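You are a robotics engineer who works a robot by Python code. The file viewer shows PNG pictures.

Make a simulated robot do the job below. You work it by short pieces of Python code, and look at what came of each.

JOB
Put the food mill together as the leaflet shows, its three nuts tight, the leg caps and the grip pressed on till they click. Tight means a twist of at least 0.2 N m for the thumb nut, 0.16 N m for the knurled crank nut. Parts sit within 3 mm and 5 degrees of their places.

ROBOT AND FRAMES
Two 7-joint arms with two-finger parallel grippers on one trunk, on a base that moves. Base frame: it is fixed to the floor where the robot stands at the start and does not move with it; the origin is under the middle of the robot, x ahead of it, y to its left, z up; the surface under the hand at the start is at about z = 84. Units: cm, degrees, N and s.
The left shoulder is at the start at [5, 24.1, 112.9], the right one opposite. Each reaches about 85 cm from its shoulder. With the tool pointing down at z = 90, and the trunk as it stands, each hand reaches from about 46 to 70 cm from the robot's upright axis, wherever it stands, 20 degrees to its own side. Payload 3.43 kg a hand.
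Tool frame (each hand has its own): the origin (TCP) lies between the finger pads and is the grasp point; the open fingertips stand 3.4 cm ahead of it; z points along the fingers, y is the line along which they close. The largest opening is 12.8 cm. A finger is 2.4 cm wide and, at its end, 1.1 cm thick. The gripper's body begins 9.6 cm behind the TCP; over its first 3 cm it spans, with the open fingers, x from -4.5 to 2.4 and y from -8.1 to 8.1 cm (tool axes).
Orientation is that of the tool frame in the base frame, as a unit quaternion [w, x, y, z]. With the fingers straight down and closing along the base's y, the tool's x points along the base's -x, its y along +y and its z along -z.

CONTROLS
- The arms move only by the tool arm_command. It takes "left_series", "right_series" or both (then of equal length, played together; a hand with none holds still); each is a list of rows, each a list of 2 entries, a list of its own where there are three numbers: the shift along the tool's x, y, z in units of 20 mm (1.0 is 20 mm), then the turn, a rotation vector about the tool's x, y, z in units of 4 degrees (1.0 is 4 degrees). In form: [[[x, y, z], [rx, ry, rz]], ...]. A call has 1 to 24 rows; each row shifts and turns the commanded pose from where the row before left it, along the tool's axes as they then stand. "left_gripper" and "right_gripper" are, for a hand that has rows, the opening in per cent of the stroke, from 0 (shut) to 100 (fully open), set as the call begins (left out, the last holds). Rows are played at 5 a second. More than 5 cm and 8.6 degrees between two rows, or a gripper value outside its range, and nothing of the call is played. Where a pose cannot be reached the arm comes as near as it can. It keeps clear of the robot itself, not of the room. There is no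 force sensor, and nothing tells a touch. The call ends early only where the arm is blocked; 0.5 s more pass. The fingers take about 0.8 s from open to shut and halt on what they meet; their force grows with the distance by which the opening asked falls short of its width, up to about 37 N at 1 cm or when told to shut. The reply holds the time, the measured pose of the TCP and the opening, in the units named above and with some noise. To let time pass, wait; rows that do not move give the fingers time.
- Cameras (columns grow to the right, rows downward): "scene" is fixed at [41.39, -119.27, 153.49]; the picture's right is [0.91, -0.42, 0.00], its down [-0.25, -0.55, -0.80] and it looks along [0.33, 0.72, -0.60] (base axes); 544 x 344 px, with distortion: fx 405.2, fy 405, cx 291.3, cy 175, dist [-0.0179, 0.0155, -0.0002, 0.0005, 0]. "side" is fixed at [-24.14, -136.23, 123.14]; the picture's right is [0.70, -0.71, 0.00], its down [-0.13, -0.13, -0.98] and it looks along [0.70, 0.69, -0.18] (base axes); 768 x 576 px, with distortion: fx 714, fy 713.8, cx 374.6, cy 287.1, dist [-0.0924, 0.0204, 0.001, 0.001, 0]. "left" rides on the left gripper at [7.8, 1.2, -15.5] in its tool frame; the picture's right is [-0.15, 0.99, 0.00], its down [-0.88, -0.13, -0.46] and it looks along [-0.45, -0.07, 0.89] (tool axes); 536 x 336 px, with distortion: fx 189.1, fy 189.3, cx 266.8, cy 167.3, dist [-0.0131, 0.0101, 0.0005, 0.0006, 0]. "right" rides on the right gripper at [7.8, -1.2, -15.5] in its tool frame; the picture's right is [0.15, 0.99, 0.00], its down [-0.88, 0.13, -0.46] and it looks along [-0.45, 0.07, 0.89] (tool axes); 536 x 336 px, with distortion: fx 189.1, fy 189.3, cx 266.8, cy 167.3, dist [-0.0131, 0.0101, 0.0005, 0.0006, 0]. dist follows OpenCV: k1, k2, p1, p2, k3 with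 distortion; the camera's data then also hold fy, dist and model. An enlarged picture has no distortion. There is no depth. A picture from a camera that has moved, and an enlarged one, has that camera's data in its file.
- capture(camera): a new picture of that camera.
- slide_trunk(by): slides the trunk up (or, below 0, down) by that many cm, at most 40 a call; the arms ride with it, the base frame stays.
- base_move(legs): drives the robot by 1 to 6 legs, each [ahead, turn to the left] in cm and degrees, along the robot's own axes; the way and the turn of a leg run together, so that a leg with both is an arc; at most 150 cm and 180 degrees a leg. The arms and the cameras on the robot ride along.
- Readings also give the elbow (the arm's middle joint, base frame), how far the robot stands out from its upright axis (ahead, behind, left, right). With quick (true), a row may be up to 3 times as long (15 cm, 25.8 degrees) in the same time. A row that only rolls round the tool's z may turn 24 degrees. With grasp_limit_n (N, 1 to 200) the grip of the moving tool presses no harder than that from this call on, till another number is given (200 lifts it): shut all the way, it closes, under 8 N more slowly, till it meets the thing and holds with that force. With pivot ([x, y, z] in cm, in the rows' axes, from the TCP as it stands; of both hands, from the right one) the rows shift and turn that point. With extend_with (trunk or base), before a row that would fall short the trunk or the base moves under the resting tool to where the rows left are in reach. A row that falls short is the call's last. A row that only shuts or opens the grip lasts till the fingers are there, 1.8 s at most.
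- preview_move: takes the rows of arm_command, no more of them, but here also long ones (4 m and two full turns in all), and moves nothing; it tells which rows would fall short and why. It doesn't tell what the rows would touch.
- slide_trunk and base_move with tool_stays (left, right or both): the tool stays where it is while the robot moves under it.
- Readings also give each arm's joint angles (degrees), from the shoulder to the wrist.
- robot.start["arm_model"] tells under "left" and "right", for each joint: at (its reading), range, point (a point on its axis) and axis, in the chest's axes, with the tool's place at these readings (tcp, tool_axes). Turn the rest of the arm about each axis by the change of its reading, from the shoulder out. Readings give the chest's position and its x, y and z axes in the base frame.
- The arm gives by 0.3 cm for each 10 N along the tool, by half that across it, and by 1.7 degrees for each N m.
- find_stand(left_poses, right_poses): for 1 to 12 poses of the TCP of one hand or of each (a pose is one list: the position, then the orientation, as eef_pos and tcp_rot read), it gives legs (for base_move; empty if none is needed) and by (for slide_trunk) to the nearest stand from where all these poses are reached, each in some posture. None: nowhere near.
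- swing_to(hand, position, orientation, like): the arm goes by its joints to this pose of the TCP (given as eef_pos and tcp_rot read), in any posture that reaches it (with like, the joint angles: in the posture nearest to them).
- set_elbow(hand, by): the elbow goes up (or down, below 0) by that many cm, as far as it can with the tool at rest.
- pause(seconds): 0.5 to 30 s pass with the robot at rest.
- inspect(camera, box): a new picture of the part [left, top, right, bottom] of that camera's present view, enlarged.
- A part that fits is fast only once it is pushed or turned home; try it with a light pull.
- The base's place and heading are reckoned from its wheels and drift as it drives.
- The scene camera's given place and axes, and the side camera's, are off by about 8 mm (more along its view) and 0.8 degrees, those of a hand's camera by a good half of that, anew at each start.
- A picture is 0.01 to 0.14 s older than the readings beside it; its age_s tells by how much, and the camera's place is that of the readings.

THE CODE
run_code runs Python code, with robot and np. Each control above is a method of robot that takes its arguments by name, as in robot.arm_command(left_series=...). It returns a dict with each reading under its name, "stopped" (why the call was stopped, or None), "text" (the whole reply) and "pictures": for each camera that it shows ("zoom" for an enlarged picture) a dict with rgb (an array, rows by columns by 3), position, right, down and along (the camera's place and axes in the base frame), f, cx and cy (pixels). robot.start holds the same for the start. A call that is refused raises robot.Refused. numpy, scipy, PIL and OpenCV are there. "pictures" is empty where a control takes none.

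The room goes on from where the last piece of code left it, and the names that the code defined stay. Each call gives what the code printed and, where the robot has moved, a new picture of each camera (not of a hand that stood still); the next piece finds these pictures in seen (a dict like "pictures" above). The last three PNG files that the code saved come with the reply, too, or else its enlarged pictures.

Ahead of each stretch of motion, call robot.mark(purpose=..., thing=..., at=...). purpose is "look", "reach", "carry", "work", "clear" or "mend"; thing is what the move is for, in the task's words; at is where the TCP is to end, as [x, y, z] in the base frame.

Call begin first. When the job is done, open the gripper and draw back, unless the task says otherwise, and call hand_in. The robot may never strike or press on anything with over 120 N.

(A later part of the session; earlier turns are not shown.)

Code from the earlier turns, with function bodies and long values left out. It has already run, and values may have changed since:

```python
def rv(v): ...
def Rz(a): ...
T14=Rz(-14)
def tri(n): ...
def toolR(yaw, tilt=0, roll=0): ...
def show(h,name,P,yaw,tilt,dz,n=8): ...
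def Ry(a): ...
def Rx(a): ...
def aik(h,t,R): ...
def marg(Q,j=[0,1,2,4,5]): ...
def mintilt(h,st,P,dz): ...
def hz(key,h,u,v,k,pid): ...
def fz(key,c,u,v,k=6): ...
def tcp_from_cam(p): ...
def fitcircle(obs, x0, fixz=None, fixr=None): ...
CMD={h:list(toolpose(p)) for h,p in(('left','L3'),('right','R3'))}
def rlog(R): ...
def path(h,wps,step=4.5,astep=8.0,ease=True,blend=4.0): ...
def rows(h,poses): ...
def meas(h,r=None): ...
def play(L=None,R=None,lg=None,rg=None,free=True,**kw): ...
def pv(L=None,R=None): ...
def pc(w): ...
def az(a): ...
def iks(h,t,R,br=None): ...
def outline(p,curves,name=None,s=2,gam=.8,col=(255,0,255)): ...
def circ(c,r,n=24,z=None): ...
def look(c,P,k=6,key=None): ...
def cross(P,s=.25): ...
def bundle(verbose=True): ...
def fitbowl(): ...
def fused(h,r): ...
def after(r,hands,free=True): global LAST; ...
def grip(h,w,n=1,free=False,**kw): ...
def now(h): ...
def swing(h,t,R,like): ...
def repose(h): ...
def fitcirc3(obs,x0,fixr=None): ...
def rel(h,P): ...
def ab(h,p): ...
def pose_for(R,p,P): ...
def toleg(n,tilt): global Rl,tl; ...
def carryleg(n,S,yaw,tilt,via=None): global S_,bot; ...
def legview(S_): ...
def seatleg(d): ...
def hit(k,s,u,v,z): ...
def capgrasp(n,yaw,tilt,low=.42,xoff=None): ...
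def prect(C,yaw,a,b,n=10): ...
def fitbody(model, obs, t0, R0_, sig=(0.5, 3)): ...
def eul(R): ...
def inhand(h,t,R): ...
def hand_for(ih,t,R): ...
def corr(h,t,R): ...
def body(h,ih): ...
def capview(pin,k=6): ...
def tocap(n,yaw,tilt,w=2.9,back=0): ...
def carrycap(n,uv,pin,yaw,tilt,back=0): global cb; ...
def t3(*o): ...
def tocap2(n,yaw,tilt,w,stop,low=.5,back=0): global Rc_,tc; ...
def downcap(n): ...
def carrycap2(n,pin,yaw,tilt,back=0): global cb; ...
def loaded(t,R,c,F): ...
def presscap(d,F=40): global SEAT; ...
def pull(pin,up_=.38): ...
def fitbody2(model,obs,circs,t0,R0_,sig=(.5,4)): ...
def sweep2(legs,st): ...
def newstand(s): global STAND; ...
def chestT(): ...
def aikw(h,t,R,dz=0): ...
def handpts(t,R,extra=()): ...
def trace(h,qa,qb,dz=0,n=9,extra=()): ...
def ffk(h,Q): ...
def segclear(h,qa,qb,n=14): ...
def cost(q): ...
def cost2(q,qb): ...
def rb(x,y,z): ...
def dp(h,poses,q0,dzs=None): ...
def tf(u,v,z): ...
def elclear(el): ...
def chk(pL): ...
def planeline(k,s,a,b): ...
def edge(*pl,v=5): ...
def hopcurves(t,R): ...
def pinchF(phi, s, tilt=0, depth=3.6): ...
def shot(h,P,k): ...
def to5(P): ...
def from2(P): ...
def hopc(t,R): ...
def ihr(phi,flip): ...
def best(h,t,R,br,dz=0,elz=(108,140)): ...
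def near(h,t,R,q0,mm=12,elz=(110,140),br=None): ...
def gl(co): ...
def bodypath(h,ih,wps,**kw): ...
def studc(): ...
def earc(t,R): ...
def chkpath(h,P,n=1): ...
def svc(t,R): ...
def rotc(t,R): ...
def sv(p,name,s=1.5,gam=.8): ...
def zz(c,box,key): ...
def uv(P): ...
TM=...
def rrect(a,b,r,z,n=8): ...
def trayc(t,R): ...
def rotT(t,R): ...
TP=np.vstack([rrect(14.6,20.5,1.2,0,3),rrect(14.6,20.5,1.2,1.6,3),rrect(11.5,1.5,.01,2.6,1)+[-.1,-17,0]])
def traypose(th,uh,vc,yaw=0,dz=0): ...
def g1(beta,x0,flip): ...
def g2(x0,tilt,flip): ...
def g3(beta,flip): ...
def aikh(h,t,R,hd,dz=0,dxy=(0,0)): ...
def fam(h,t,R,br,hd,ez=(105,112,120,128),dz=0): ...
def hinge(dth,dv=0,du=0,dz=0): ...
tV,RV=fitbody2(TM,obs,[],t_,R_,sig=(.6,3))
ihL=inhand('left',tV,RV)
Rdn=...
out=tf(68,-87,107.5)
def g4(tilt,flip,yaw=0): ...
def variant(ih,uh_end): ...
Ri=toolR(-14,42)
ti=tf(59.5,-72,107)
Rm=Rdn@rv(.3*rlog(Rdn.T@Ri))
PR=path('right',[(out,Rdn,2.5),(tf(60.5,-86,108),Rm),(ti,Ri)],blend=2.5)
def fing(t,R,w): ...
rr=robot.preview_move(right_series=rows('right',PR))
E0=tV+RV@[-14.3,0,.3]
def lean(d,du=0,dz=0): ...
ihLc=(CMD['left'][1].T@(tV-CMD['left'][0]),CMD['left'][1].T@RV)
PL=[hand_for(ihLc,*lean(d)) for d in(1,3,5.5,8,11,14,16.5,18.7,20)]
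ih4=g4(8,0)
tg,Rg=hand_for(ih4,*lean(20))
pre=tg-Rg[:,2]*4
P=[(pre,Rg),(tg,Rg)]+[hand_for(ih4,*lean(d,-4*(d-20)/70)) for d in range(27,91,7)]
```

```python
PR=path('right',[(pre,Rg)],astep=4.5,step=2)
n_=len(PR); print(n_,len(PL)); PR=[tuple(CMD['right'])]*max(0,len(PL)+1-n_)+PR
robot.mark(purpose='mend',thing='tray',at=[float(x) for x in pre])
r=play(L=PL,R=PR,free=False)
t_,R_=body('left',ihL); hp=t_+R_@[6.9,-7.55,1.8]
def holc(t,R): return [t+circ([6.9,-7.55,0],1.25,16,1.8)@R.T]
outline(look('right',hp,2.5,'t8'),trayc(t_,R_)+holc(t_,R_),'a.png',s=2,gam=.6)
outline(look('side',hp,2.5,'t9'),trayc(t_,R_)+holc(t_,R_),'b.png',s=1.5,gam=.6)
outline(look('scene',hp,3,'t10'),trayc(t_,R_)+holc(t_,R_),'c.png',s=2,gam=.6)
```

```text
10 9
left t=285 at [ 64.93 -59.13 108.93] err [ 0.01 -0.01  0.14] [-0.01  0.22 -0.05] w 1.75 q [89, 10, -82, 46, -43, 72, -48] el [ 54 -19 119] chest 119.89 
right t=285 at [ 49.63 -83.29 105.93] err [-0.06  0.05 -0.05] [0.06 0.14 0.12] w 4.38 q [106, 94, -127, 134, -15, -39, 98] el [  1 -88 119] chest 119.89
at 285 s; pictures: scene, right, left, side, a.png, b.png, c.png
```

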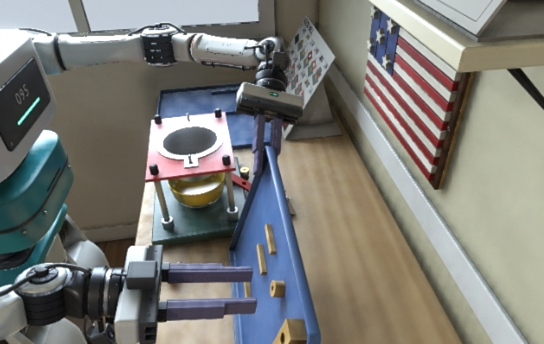

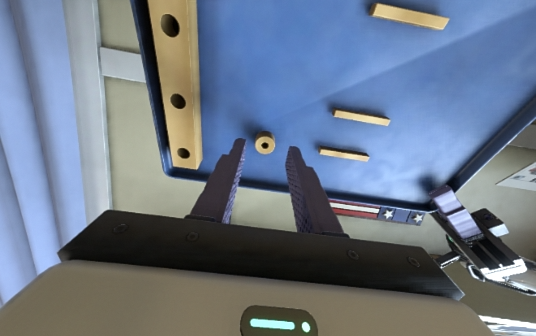

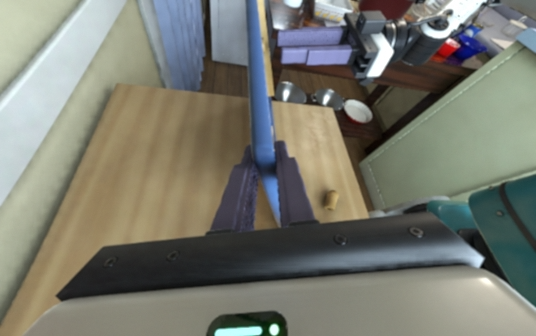

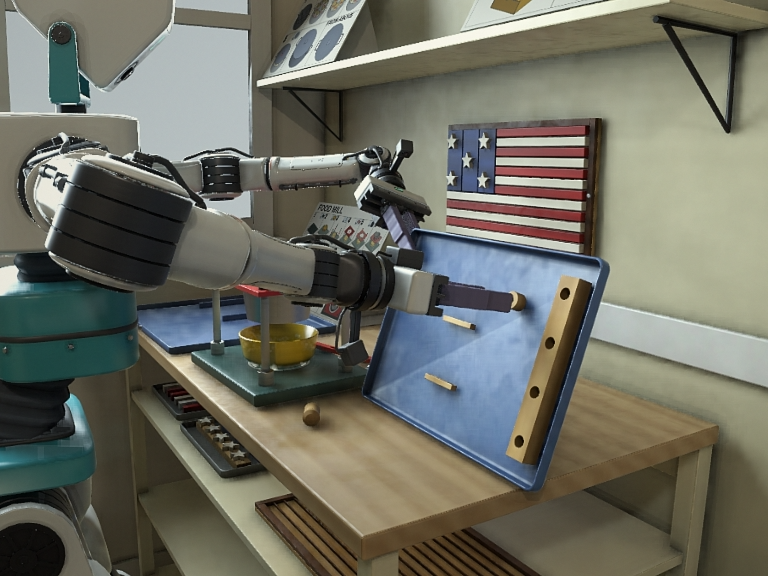

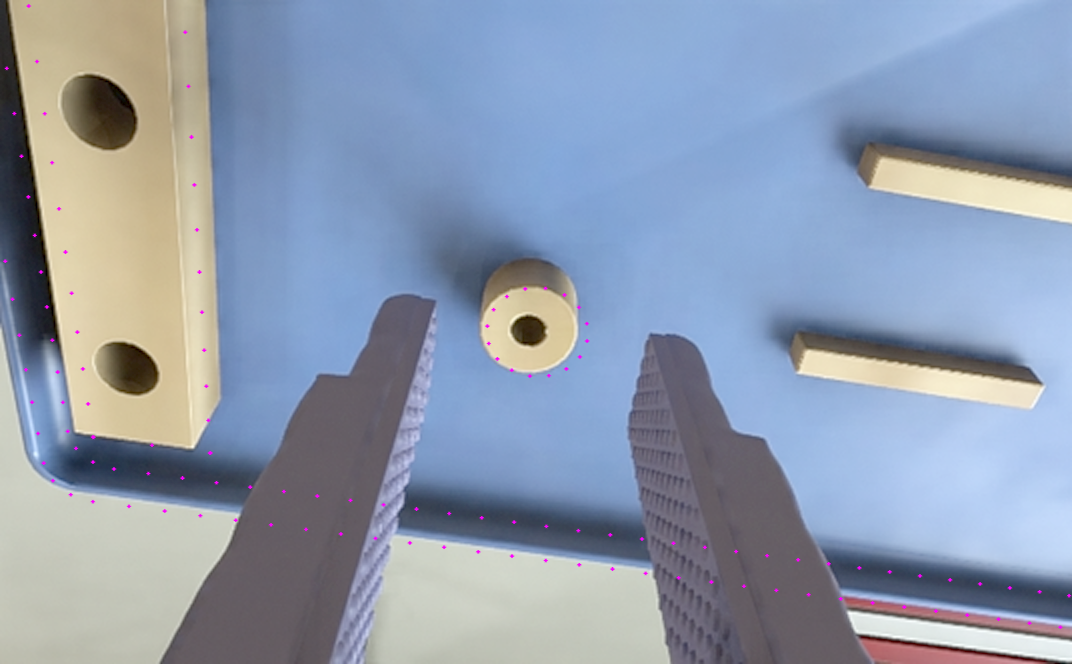

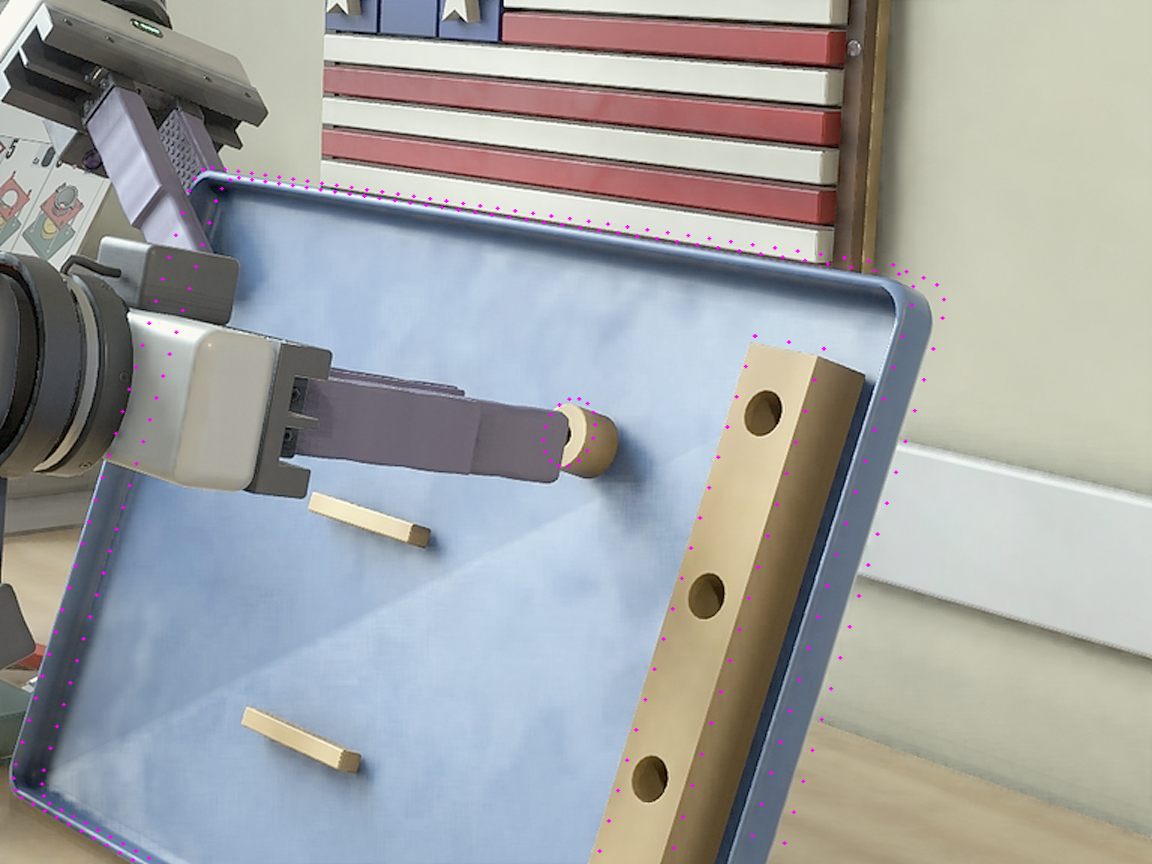

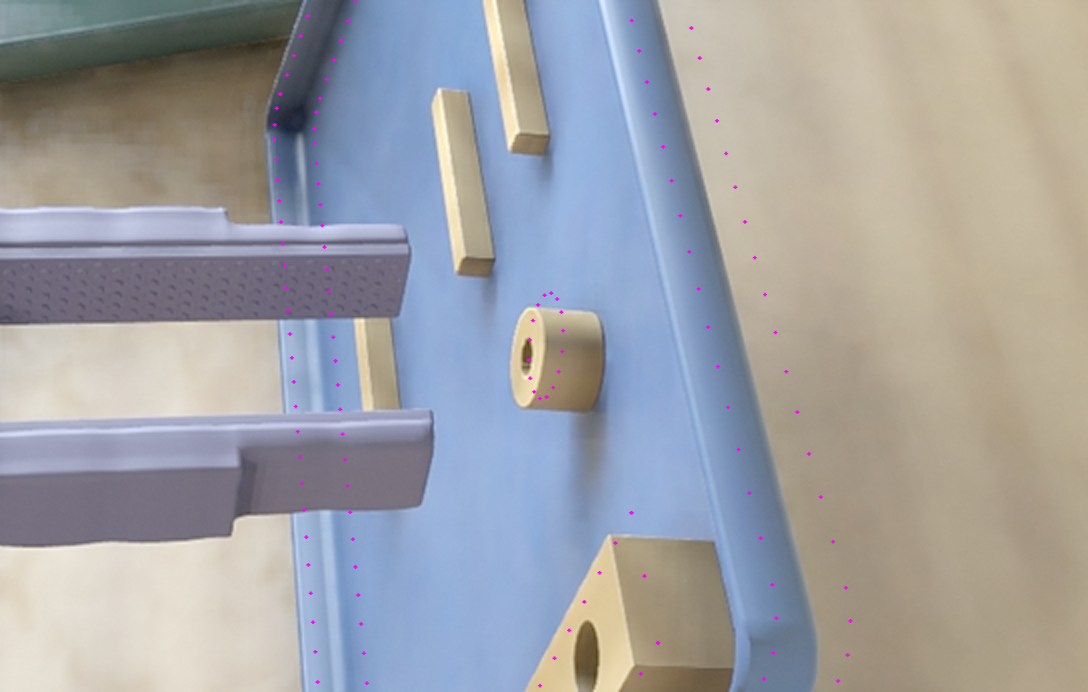

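```python
TM.update(h=[6.9,-7.55,2.1],r1=[11.4,-18.5,2.9],r2=[11.4,-15.5,2.9],FLr=[-14.2,20.2,1.85],NLr=[14.2,20.2,1.85],b1a=[-7.15,6.0,1.45],b1b=[-7.15,-.5,1.45])
obs=[('t8',2,{'h':(529,330),'r1':(77,433),'r2':(193,448)}),('t9',1.5,{'h':(566,434),'r2':(748,346),'r1':(815,356),'FLr':(12,782),'NLr':(203,178),'b1a':(244,717),'b1b':(340,763)}),('t10',2,{'h':(527,357),'r2':(610,536),'r1':(635,666)})]
t2,R2=fitbody2(TM,obs,[],t_,R_,sig=(.8,3)); print(uv(t2),np.degrees(rlog(R_.T@R2)),'edge',uv([t2+R2@[-14.4,y,.2] for y in(-18,18)]))
H_=t3(('t8',2,529,330),('t9',1.5,566,434),('t10',2,527,357)); H_=H_[0] if isinstance(H_,tuple) else H_; print(H_,t2+R2@TM['h'])
Rg=R2@toolR(0,8); tg=H_-R2[:,2]*.6-Rg[:,2]*(3.4-.72)
print(uv(tg),'tip corners in tray',((np.array([tg+Rg@[x,0,3.4] for x in(-1.2,1.2)])-t2)@R2).round(2))
robot.mark(purpose='mend',thing='tray',at=[float(x) for x in tg])
r=play(R=path('right',[corr('right',tg,Rg)],step=1.2))
if not r['stopped']: r=grip('right',0,grasp_limit_n=200)
tV,RV=t2,R2; ih4=inhand('right',tV,RV)
outline(look('right',H_,3,'t8'),[],'a.png',s=2,gam=.6)
outline(look('scene',H_,4,'t10'),[],'c.png',s=2,gam=.6)
```

```text
fit res 3.5
[[ 74.01 -61.45  97.62]] [-0.79  0.58 -0.59] edge [[ 68.43 -79.34  84.19]
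 [ 69.35 -43.35  84.12]]
[ 55.29 -84.92 104.94] [ 55.31 -84.9  104.83]
[[ 72.14 -68.97 105.29]] tip corners in tray [[ 8.28 -7.58  1.  ]
 [ 5.91 -7.58  0.66]]
right t=286 at [ 53.31 -84.43 105.51] err [-0.06 -0.01  0.17] [-0.05  0.04  0.03] w 4.38 q [105, 85, -126, 128, -14, -42, 103] el [  5 -90 120] chest 119.89 
right t=287 at [ 53.36 -84.3  105.48] err [0.02 0.12 0.08] [-0.01  0.01  0.22] w 2.28 q [105, 85, -126, 128, -14, -41, 103] el [  5 -89 120] chest 119.89
at 287 s; pictures: scene, right, side, a.png, c.png
```

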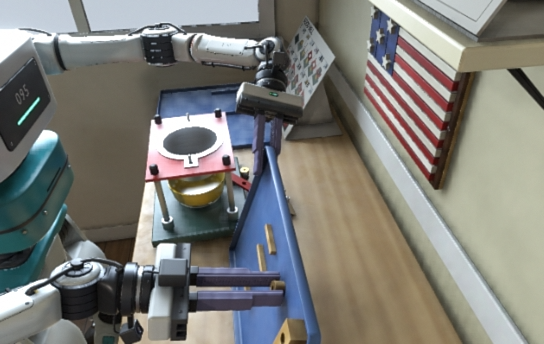

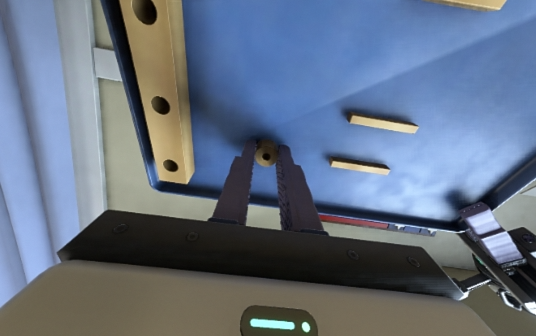

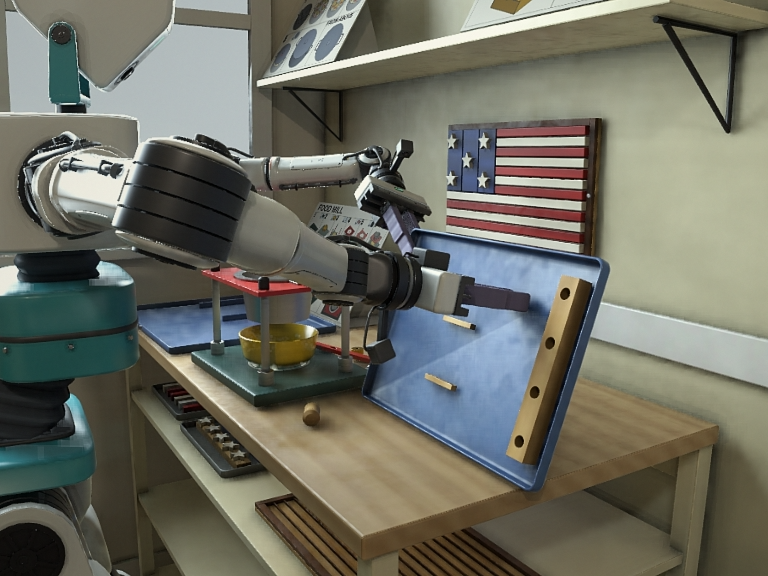

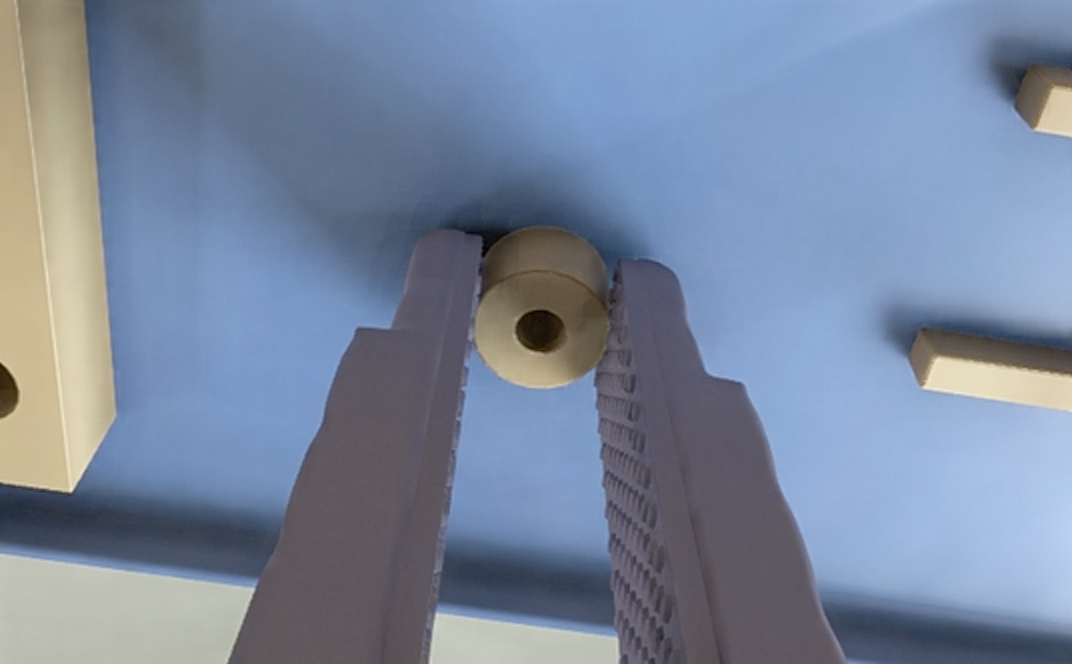

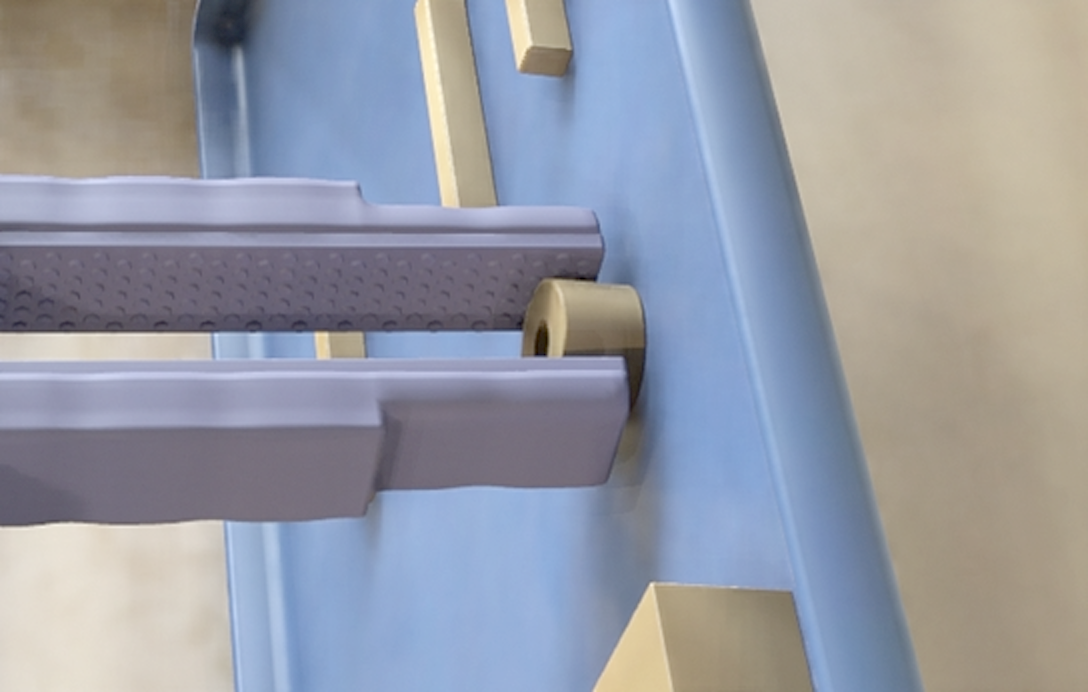

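```python
th0=np.degrees(np.arccos(RV[2,2])); print('to go',th0)
E0=tV+RV@[-14.3,0,.3]; axh=RV[:,1]*[1,1,0]; axh/=np.linalg.norm(axh)
Rflat=T14@Rz(np.degrees(np.arctan2(-(T14.T@axh)[0],(T14.T@axh)[1])))
def lay(s_):
    R=RV@rv(s_*rlog(RV.T@Rflat)); t=E0+T14@[-4.3*min(1,s_*1.15),0,0]-R@[-14.3,0,.3]; return t,R
print(uv(lay(1)[0]))
ihc=(CMD['right'][1].T@(tV-CMD['right'][0]),CMD['right'][1].T@RV)
w_=np.r_[.4,.7,np.ones(14),.8,.6,.45,.3,.2]; S_=np.cumsum(w_)/w_.sum()
PR=[hand_for(ihc,*lay(x)) for x in S_]
tl_,Rl_=CMD['left']; Rw=toolR(-25,18); tw=tf(79,-20,111)
PL0=path('left',[(tl_-Rl_[:,2]*7,Rl_)],step=2.5)
print(robot.preview_move(right_series=rows('right',PR))['text'])
robot.mark(purpose='mend',thing='tray',at=[float(x) for x in PR[-1][0]])
r=grip('left',4.5)
PL=path('left',[(tl_-Rl_[:,2]*7,Rl_,2.5),(tw,Rw)],blend=2.5); print(len(PL)); chkpath('left',PL,4)
print(robot.preview_move(left_series=rows('left',PL))['text'])
```

```text
to go 69.98984150269924
[[ 78.83 -61.71  83.98]]
every row is in reach
left t=288 at [ 64.98 -59.15 108.74] err [ 0.06 -0.03 -0.04] [ 0.05  0.28 -0.05] w 4.48 q [89, 10, -82, 45, -43, 72, -49] el [ 54 -19 119] chest 119.89 
20
[ 65.4 -58.1 109.5] low 104.2 ([89, 11, -82, 46, -43, 72, -48], array([ 55., -18., 120.]))
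[ 68.3 -51.6 112.3] low 108.1 ([96, 7, -84, 29, -45, 93, -69], array([ 54., -20., 123.]))
[ 69.2 -48.  112. ] low 107.9 ([101, 0, -86, 17, -57, 104, -99], array([ 52., -24., 126.]))
[ 70.2 -44.4 111.6] low 106.8 ([103, 10, -86, 41, -70, 100, -113], array([ 54., -19., 127.]))
[ 71.2 -40.7 111.2] low 106.9 ([104, 21, -86, 66, -83, 94, -126], array([ 54., -12., 127.]))
[ 71.8 -38.5 111. ] low 107.4 ([105, 29, -87, 81, -91, 89, -135], array([ 54.,  -8., 127.]))
every row is in reach
at 288 s; pictures: scene, left, side
```

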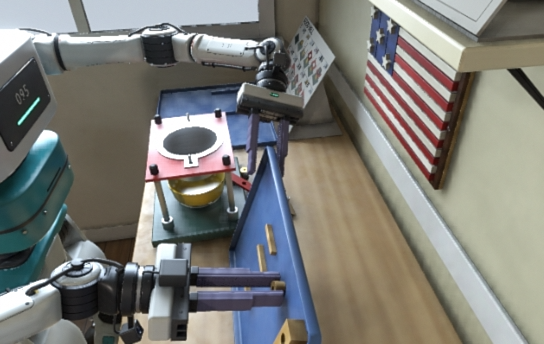

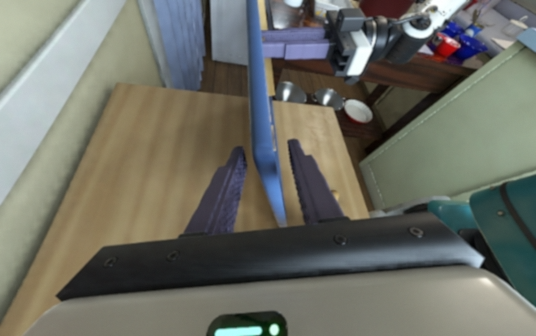

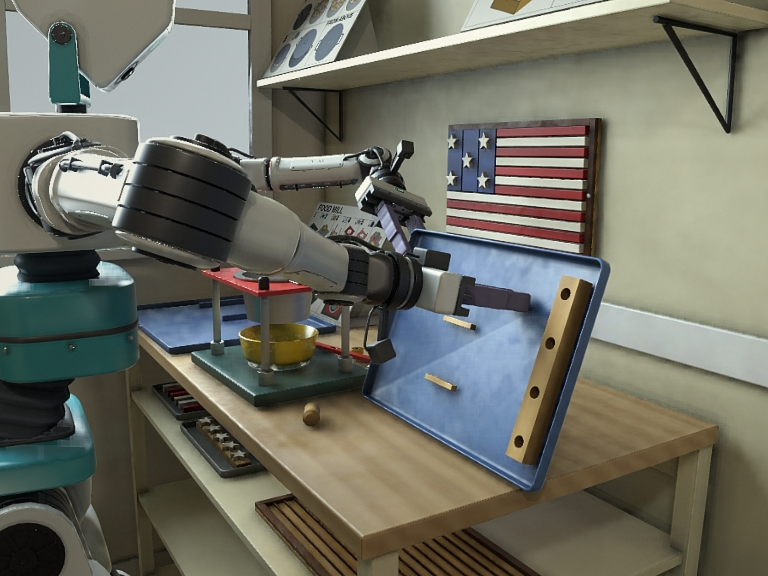

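```python
Rw=toolR(-72,16); tw=tf(79,-23,111)
PL=path('left',[(tl_+T14@[0,6,2],Rl_,2.5),(tw,Rw)],blend=2.5); print(len(PL)); chkpath('left',PL,4)
robot.mark(purpose='mend',thing='tray',at=[float(x) for x in PR[-1][0]])
PRd=[tuple(CMD['right'])]*3+PR
r=play(L=PL,R=PRd,free=False)
t_,R_=body('right',ih4); print(uv(t_),eul(T14.T@R_))
outline(zz('side',[280,280,700,500],'t5'),trayc(t_,R_),'c.png',s=1.5,gam=.6)
outline(zz('left',[0,0,536,336],'p1'),[],'a.png',s=2,gam=.7)
outline(look('scene',tf(78,-24,85),6,'p2'),[],'b.png',s=2,gam=.8)
```

```text
24
[ 65.2 -57.9 109.2] low 104.0 ([89, 12, -82, 48, -43, 72, -48], array([ 55., -18., 120.]))
[ 67.  -51.8 110.8] low 107.0 ([92, 10, -80, 34, -45, 91, -73], array([ 54., -19., 121.]))
[ 67.9 -49.5 110.9] low 106.4 None
[ 68.8 -47.2 110.9] low 105.2 None
[ 69.7 -45.  110.9] low 105.3 ([100, 5, -80, 32, -73, 105, -159], array([ 53., -21., 126.]))
[ 70.5 -42.8 111. ] low 106.3 ([127, 8, -142, 57, -24, 74, 166], array([ 49., -18., 137.]))
[ 71.1 -41.4 111. ] low 107.4 ([131, 14, -140, 70, -31, 63, 154], array([ 49., -14., 139.]))
left t=291 at [ 67.45 -50.59 110.84] err [-3.64 -9.16 -0.16] [ 15.05  73.33 101.17] w 4.48 q [96, -2, -81, 9, -49, 105, -98] el [ 52 -25 123] chest 119.93 
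right t=291 at [ 57.97 -85.62 103.5 ] err [-8.06  2.47 15.33] [-14.61 -51.68   0.07] w 2.27 q [110, 74, -123, 116, 26, -39, 78] el [ 10 -90 122] chest 119.93 
[[ 76.57 -61.59  95.46]] [ -1.29 -53.71  -0.57]
at 291 s; pictures: scene, right, left, side, c.png, a.png, b.png
```

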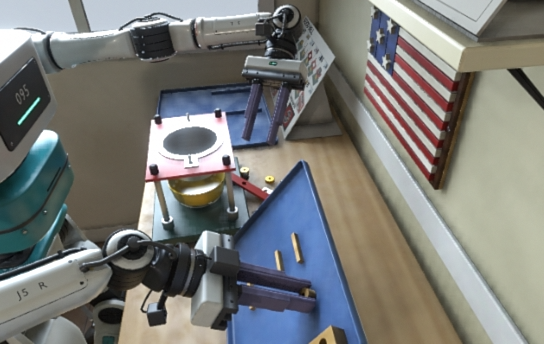

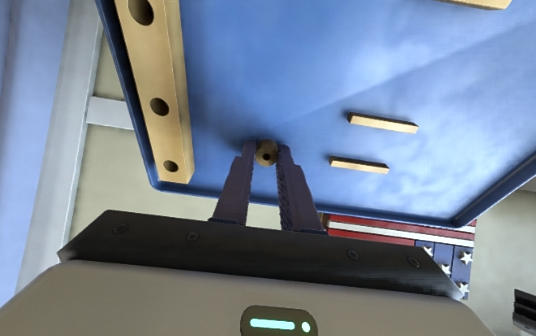

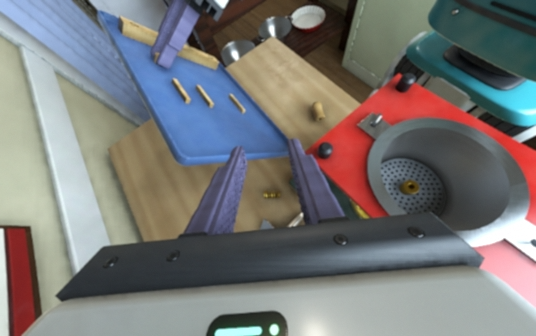

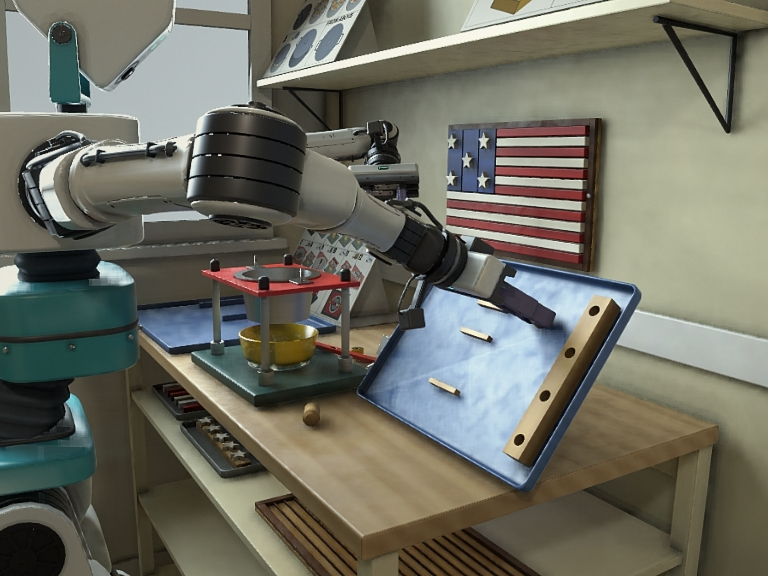

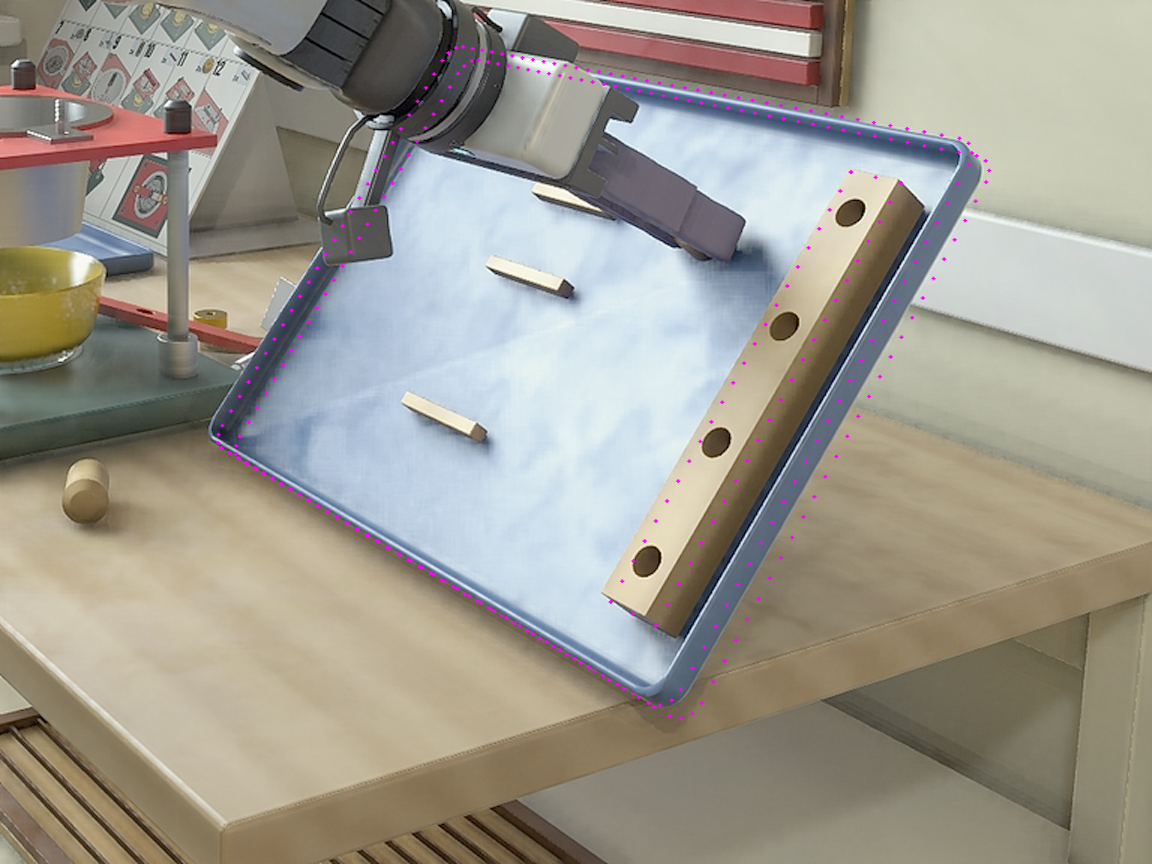

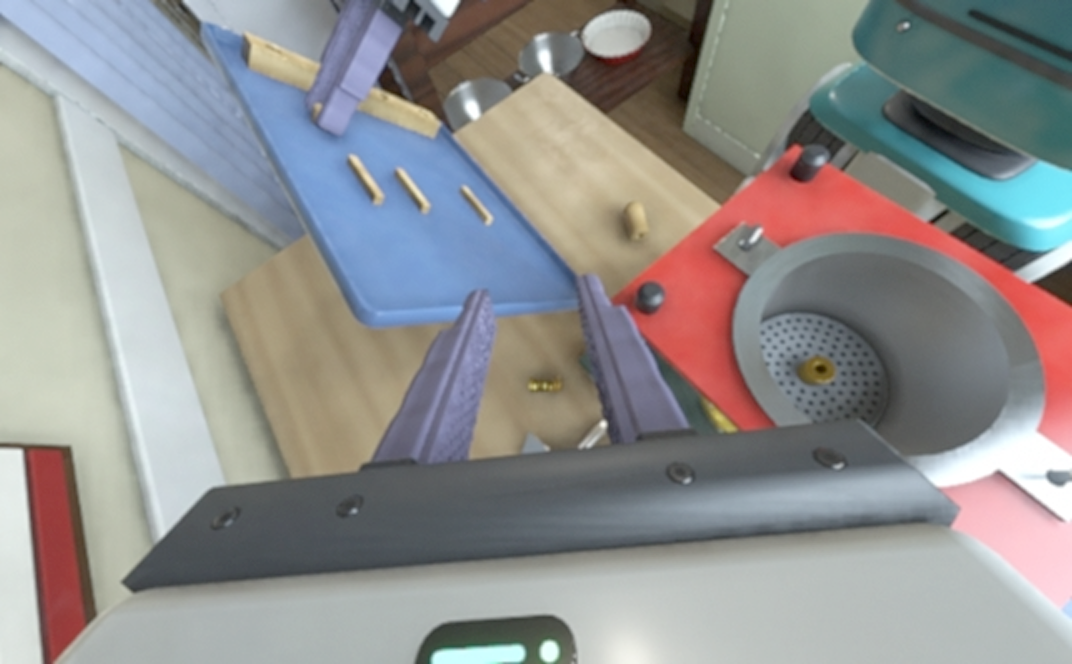

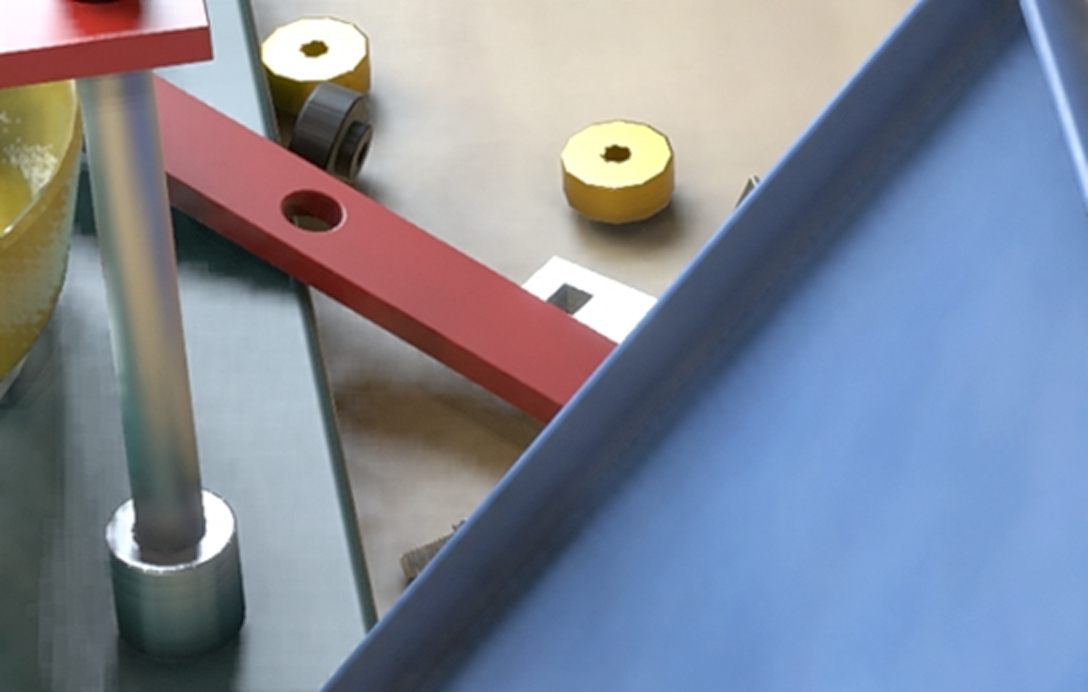

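```python
print(r['text'][:700]); print(CMD['right'][0],now('right')[0],CMD['left'][0],now('left')[0])
print([np.linalg.norm(p[0]-now('right')[0]).round(2) for p in PRd])
```

```text
time: 291.0
left_eef_pos: [67.42, -50.62, 110.82]
left_tcp_rot: [-0.368, -0.339, 0.848, -0.174]
left_gripper_width: 4.48
left_joint angles: [95.8, -2.5, -81.4, 9.0, -49.1, 105.2, -97.8]
left_elbow: [52.32, -24.91, 122.96]
left hand out of reach, approached as far as the arm can: row 8 (row 8: the arm is stretched; short by 0.5 cm and 6.0 degrees)
right_eef_pos: [57.96, -85.6, 103.42]
right_tcp_rot: [0.509, 0.115, 0.85, -0.072]
right_gripper_width: 2.27
right_joint angles: [110.0, 73.6, -123.2, 116.0, 25.5, -38.8, 78.0]
right_elbow: [10.43, -89.62, 122.47]
left joints allow a turn about the tool's z of: [70.0, -270.0]
right joints allow a turn about the tool's z of: [100.0, -260.0]
trunk trav
[ 66.03 -88.09  88.17] [ 57.97 -85.62 103.5 ] [ 71.09 -41.43 111.  ] [ 67.45 -50.59 110.84]
[np.float64(5.14), np.float64(5.14), np.float64(5.14), np.float64(4.66), np.float64(3.81), np.float64(2.59), np.float64(1.36), np.float64(0.16), np.float64(1.16), np.float64(2.42), np.float64(3.7), np.float64(4.98), np.float64(6.27), np.float64(7.57), np.float64(8.87), np.float64(10.18), np.float64(11.49), np.float64(12.8), np.float64(14.11), np.float64(15.27), np.float64(16.13), np.float64(16.78), np.float64(17.21), np.float64(17.5)]
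at 291 s; pictures: none, as the robot has not moved
```

```python
print(r['text'][700:])
print(robot.preview_move(left_series=[[[0,0,0],[0,0,0]]])['text'])
print(PL[7][0],np.degrees(rlog(now('left')[1].T@PL[7][1])),PL[6][0],np.degrees(rlog(now('left')[1].T@PL[6][1])))
```

```text
el left (down, up): [-36.9, 3.2]
robot x, y, heading: [11.8, -34.06, -17.3]
stands out: [70.3, 28.0, 29.4, 60.2]
chest position: [12.07, -34.27, 119.93]
chest axes: [[0.9546, -0.2978, -0.0004], [0.2978, 0.9546, 0.0002], [0.0003, -0.0004, 1.0]]
every row is in reach
[ 67.68 -50.02 110.85] [-1.72 -1.9   5.74] [ 67.45 -50.58 110.84] [ 0.42  0.37 -1.34]
at 291 s; pictures: scene, side
```

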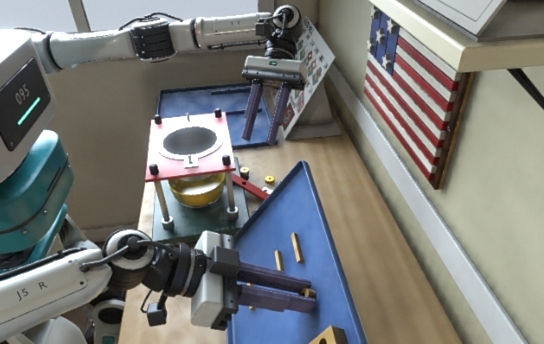

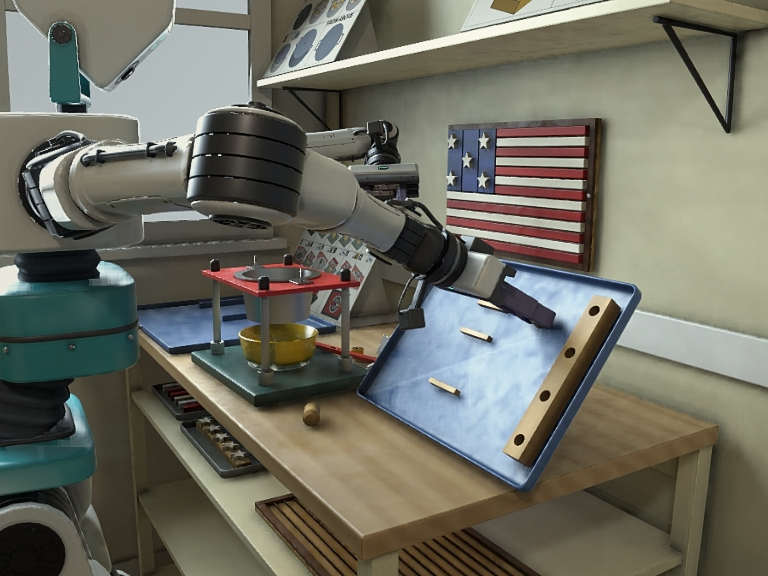

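```python
CMD['left']=list(now('left')); CMD['right']=list(PRd[7])
def play(L=None,R=None,lg=None,rg=None,free=True,check=True,**kw):
    """L,R: lists of poses; previews first"""
    n=max(len(L or []),len(R or []))
    seq={h:(p+[p[-1]]*(n-len(p))) for h,p in(('left',L),('right',R)) if p}
    if check and n>1:
        idx=np.linspace(0,n-1,min(n,24)).round().astype(int)
        tx=robot.preview_move(**{h+'_series':rows(h,[seq[h][i] for i in idx]) for h in seq})['text']
        if 'every row is in reach' not in tx: raise RuntimeError('preview: '+tx)
    k=int(np.ceil(n/24)); cut=np.linspace(0,n,k+1).round().astype(int)
    for a,b in zip(cut,cut[1:]):
        args=dict(kw)
        for h in seq: args[h+'_series']=rows(h,seq[h][a:b])
        if lg is not None: args['left_gripper']=float(lg)
        if rg is not None: args['right_gripper']=float(rg)
        r=robot.arm_command(**args)
        for h in seq: CMD[h]=list(seq[h][b-1])
        short=[l for l in r['text'].split('\n') if 'out of reach' in l or 'short by' in l]
        after(r,list(seq),free and not short)
        if short:
            for h in seq: CMD[h]=list(now(h))
            raise RuntimeError('short: '+str(short))
        if r['stopped']: raise RuntimeError('stopped: '+str(r['stopped']))
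    return r
Rw=toolR(-28,16); tw=tf(80,-19,111); Rl_=CMD['left'][1]
PL=path('left',[(tf(76,-26,112),Rl_@rv(.4*rlog(Rl_.T@Rw))),(tw,Rw)],blend=3); print(len(PL)); chkpath('left',PL,4)
w_=np.r_[.4,.8,np.ones(11),.8,.6,.45,.3,.2]; S2=S_[4]+(1-S_[4])*np.cumsum(w_)/w_.sum()
PR=[hand_for(ihc,*lay(x)) for x in S2]
robot.mark(purpose='mend',thing='tray',at=[float(x) for x in PR[-1][0]])
r=play(L=PL,R=PR,free=False)
t_,R_=body('right',ih4); print(uv(t_),eul(T14.T@R_))
outline(zz('side',[280,280,700,500],'t5'),trayc(t_,R_),'c.png',s=1.5,gam=.6)
outline(zz('left',[0,0,536,336],'p1'),[],'a.png',s=2,gam=.7)
outline(look('scene',tf(78,-25,85),5,'p2'),[],'b.png',s=2,gam=1)
```

```text
13
[ 67.5 -49.8 111. ] low 107.2 ([96, 0, -83, 15, -49, 104, -99], array([ 53., -24., 124.]))
[ 67.8 -44.3 111.8] low 106.7 ([101, 12, -83, 41, -63, 103, -112], array([ 54., -17., 126.]))
[ 70.4 -40.6 111.5] low 106.9 ([102, 19, -82, 59, -79, 99, -129], array([ 54., -13., 126.]))
[ 73.  -37.8 111. ] low 107.4 ([102, 28, -83, 76, -93, 92, -142], array([ 54.,  -9., 126.]))
[ 73.  -37.8 111. ] low 107.4 ([102, 28, -83, 76, -93, 92, -142], array([ 54.,  -9., 126.]))
left t=295 at [ 72.98 -37.75 110.92] err [-0.05  0.04 -0.08] [-0.01 -0.08 -0.24] w 4.48 q [109, 28, -95, 77, -85, 85, -142] el [ 53  -8 129] chest 120.1 
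right t=295 at [ 66.14 -88.02  88.21] err [0.11 0.07 0.04] [ 0.09 -0.09 -0.08] w 2.27 q [85, 20, -108, 19, 108, -71, -3] el [ 35 -76 117] chest 120.1 
[[ 78.87 -61.73  83.96]] [-1.64 -0.08 -0.09]
at 295 s; pictures: scene, right, left, side, c.png, a.png, b.png
```

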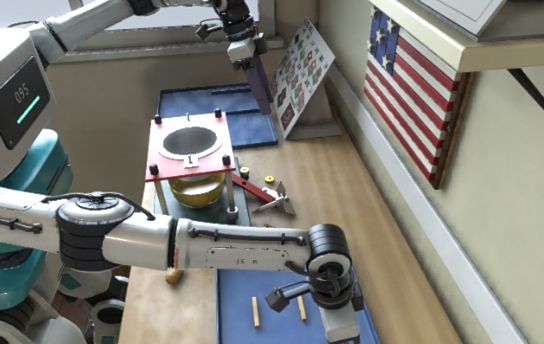

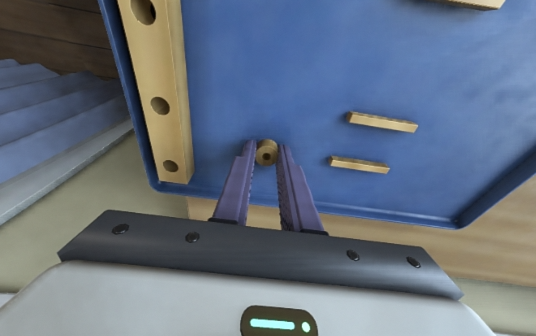

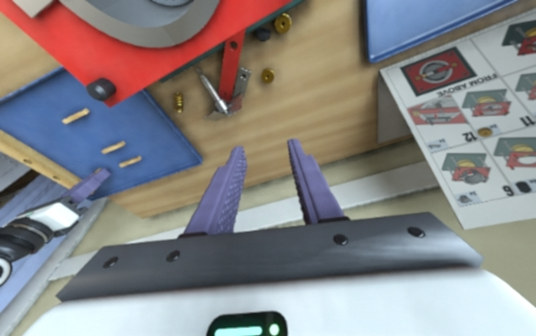

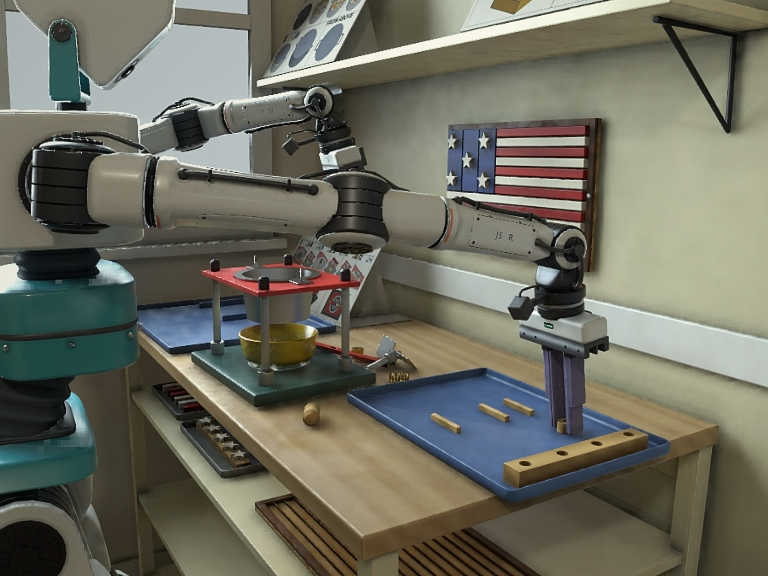

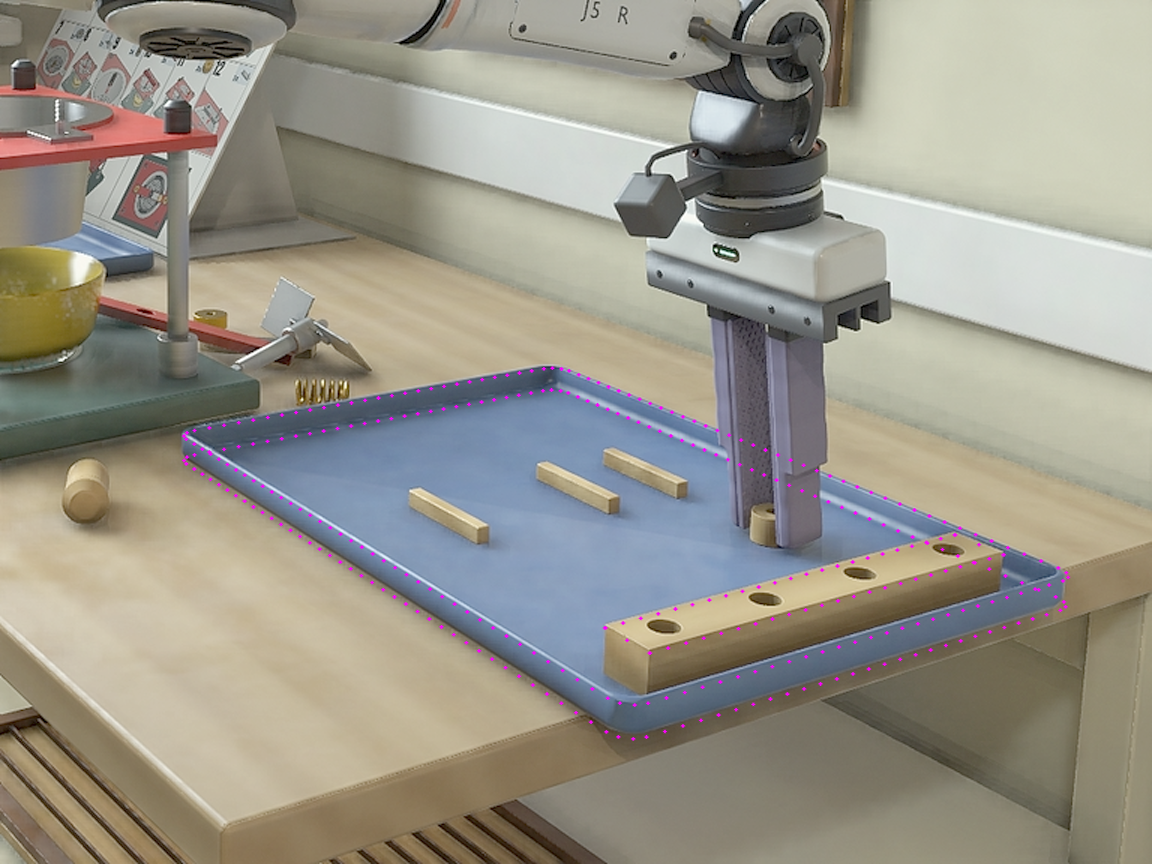

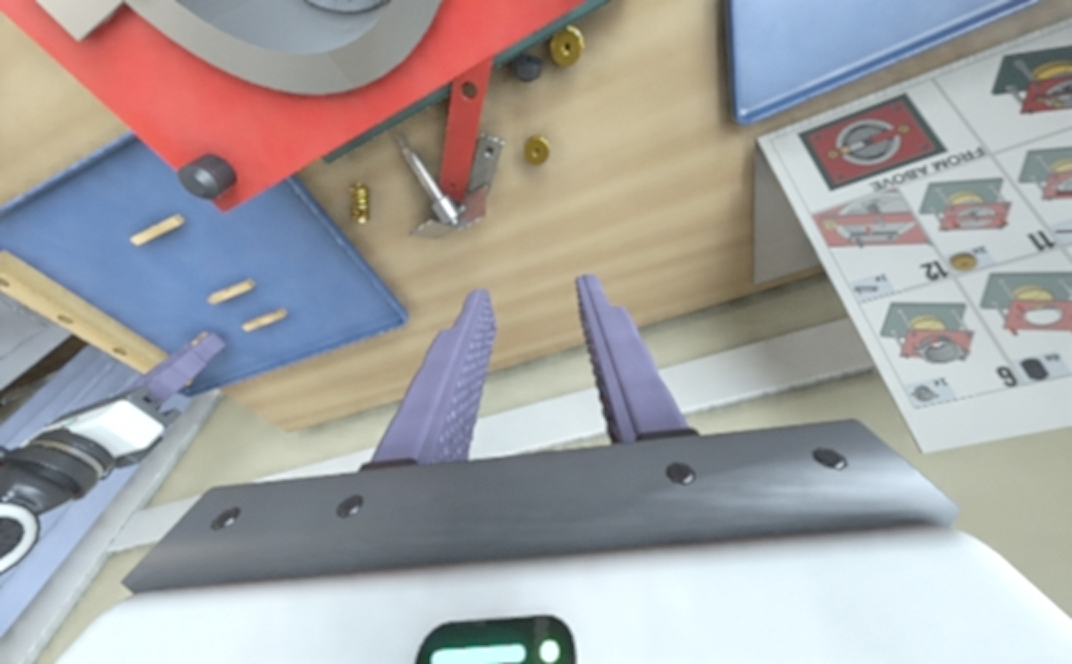

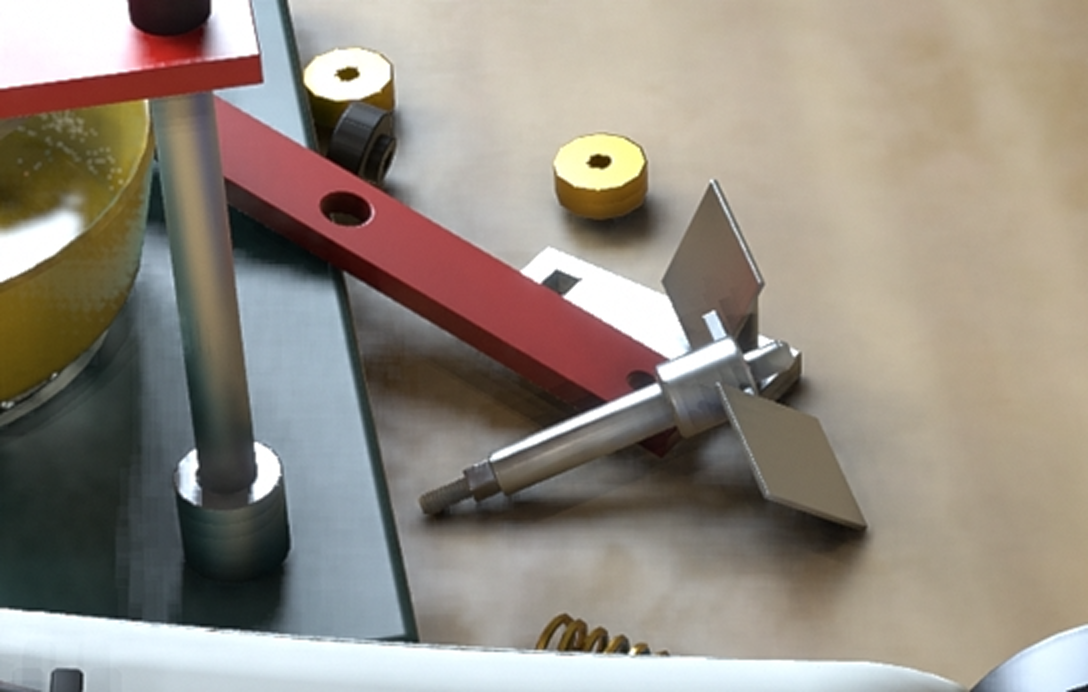

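```python
tT,RT=body('right',ih4)
sv(look('left',tf(79,-29,86),5,'q1'),'a.png',2,.9)
sv(look('left',tf(77,-18,86),5,'q2'),'b.png',2,.9)
sv(look('side',tf(78,-27,86),6,'q3'),'c.png',1.5,.7)
```

```text
at 295 s; pictures: a.png, b.png, c.png
```

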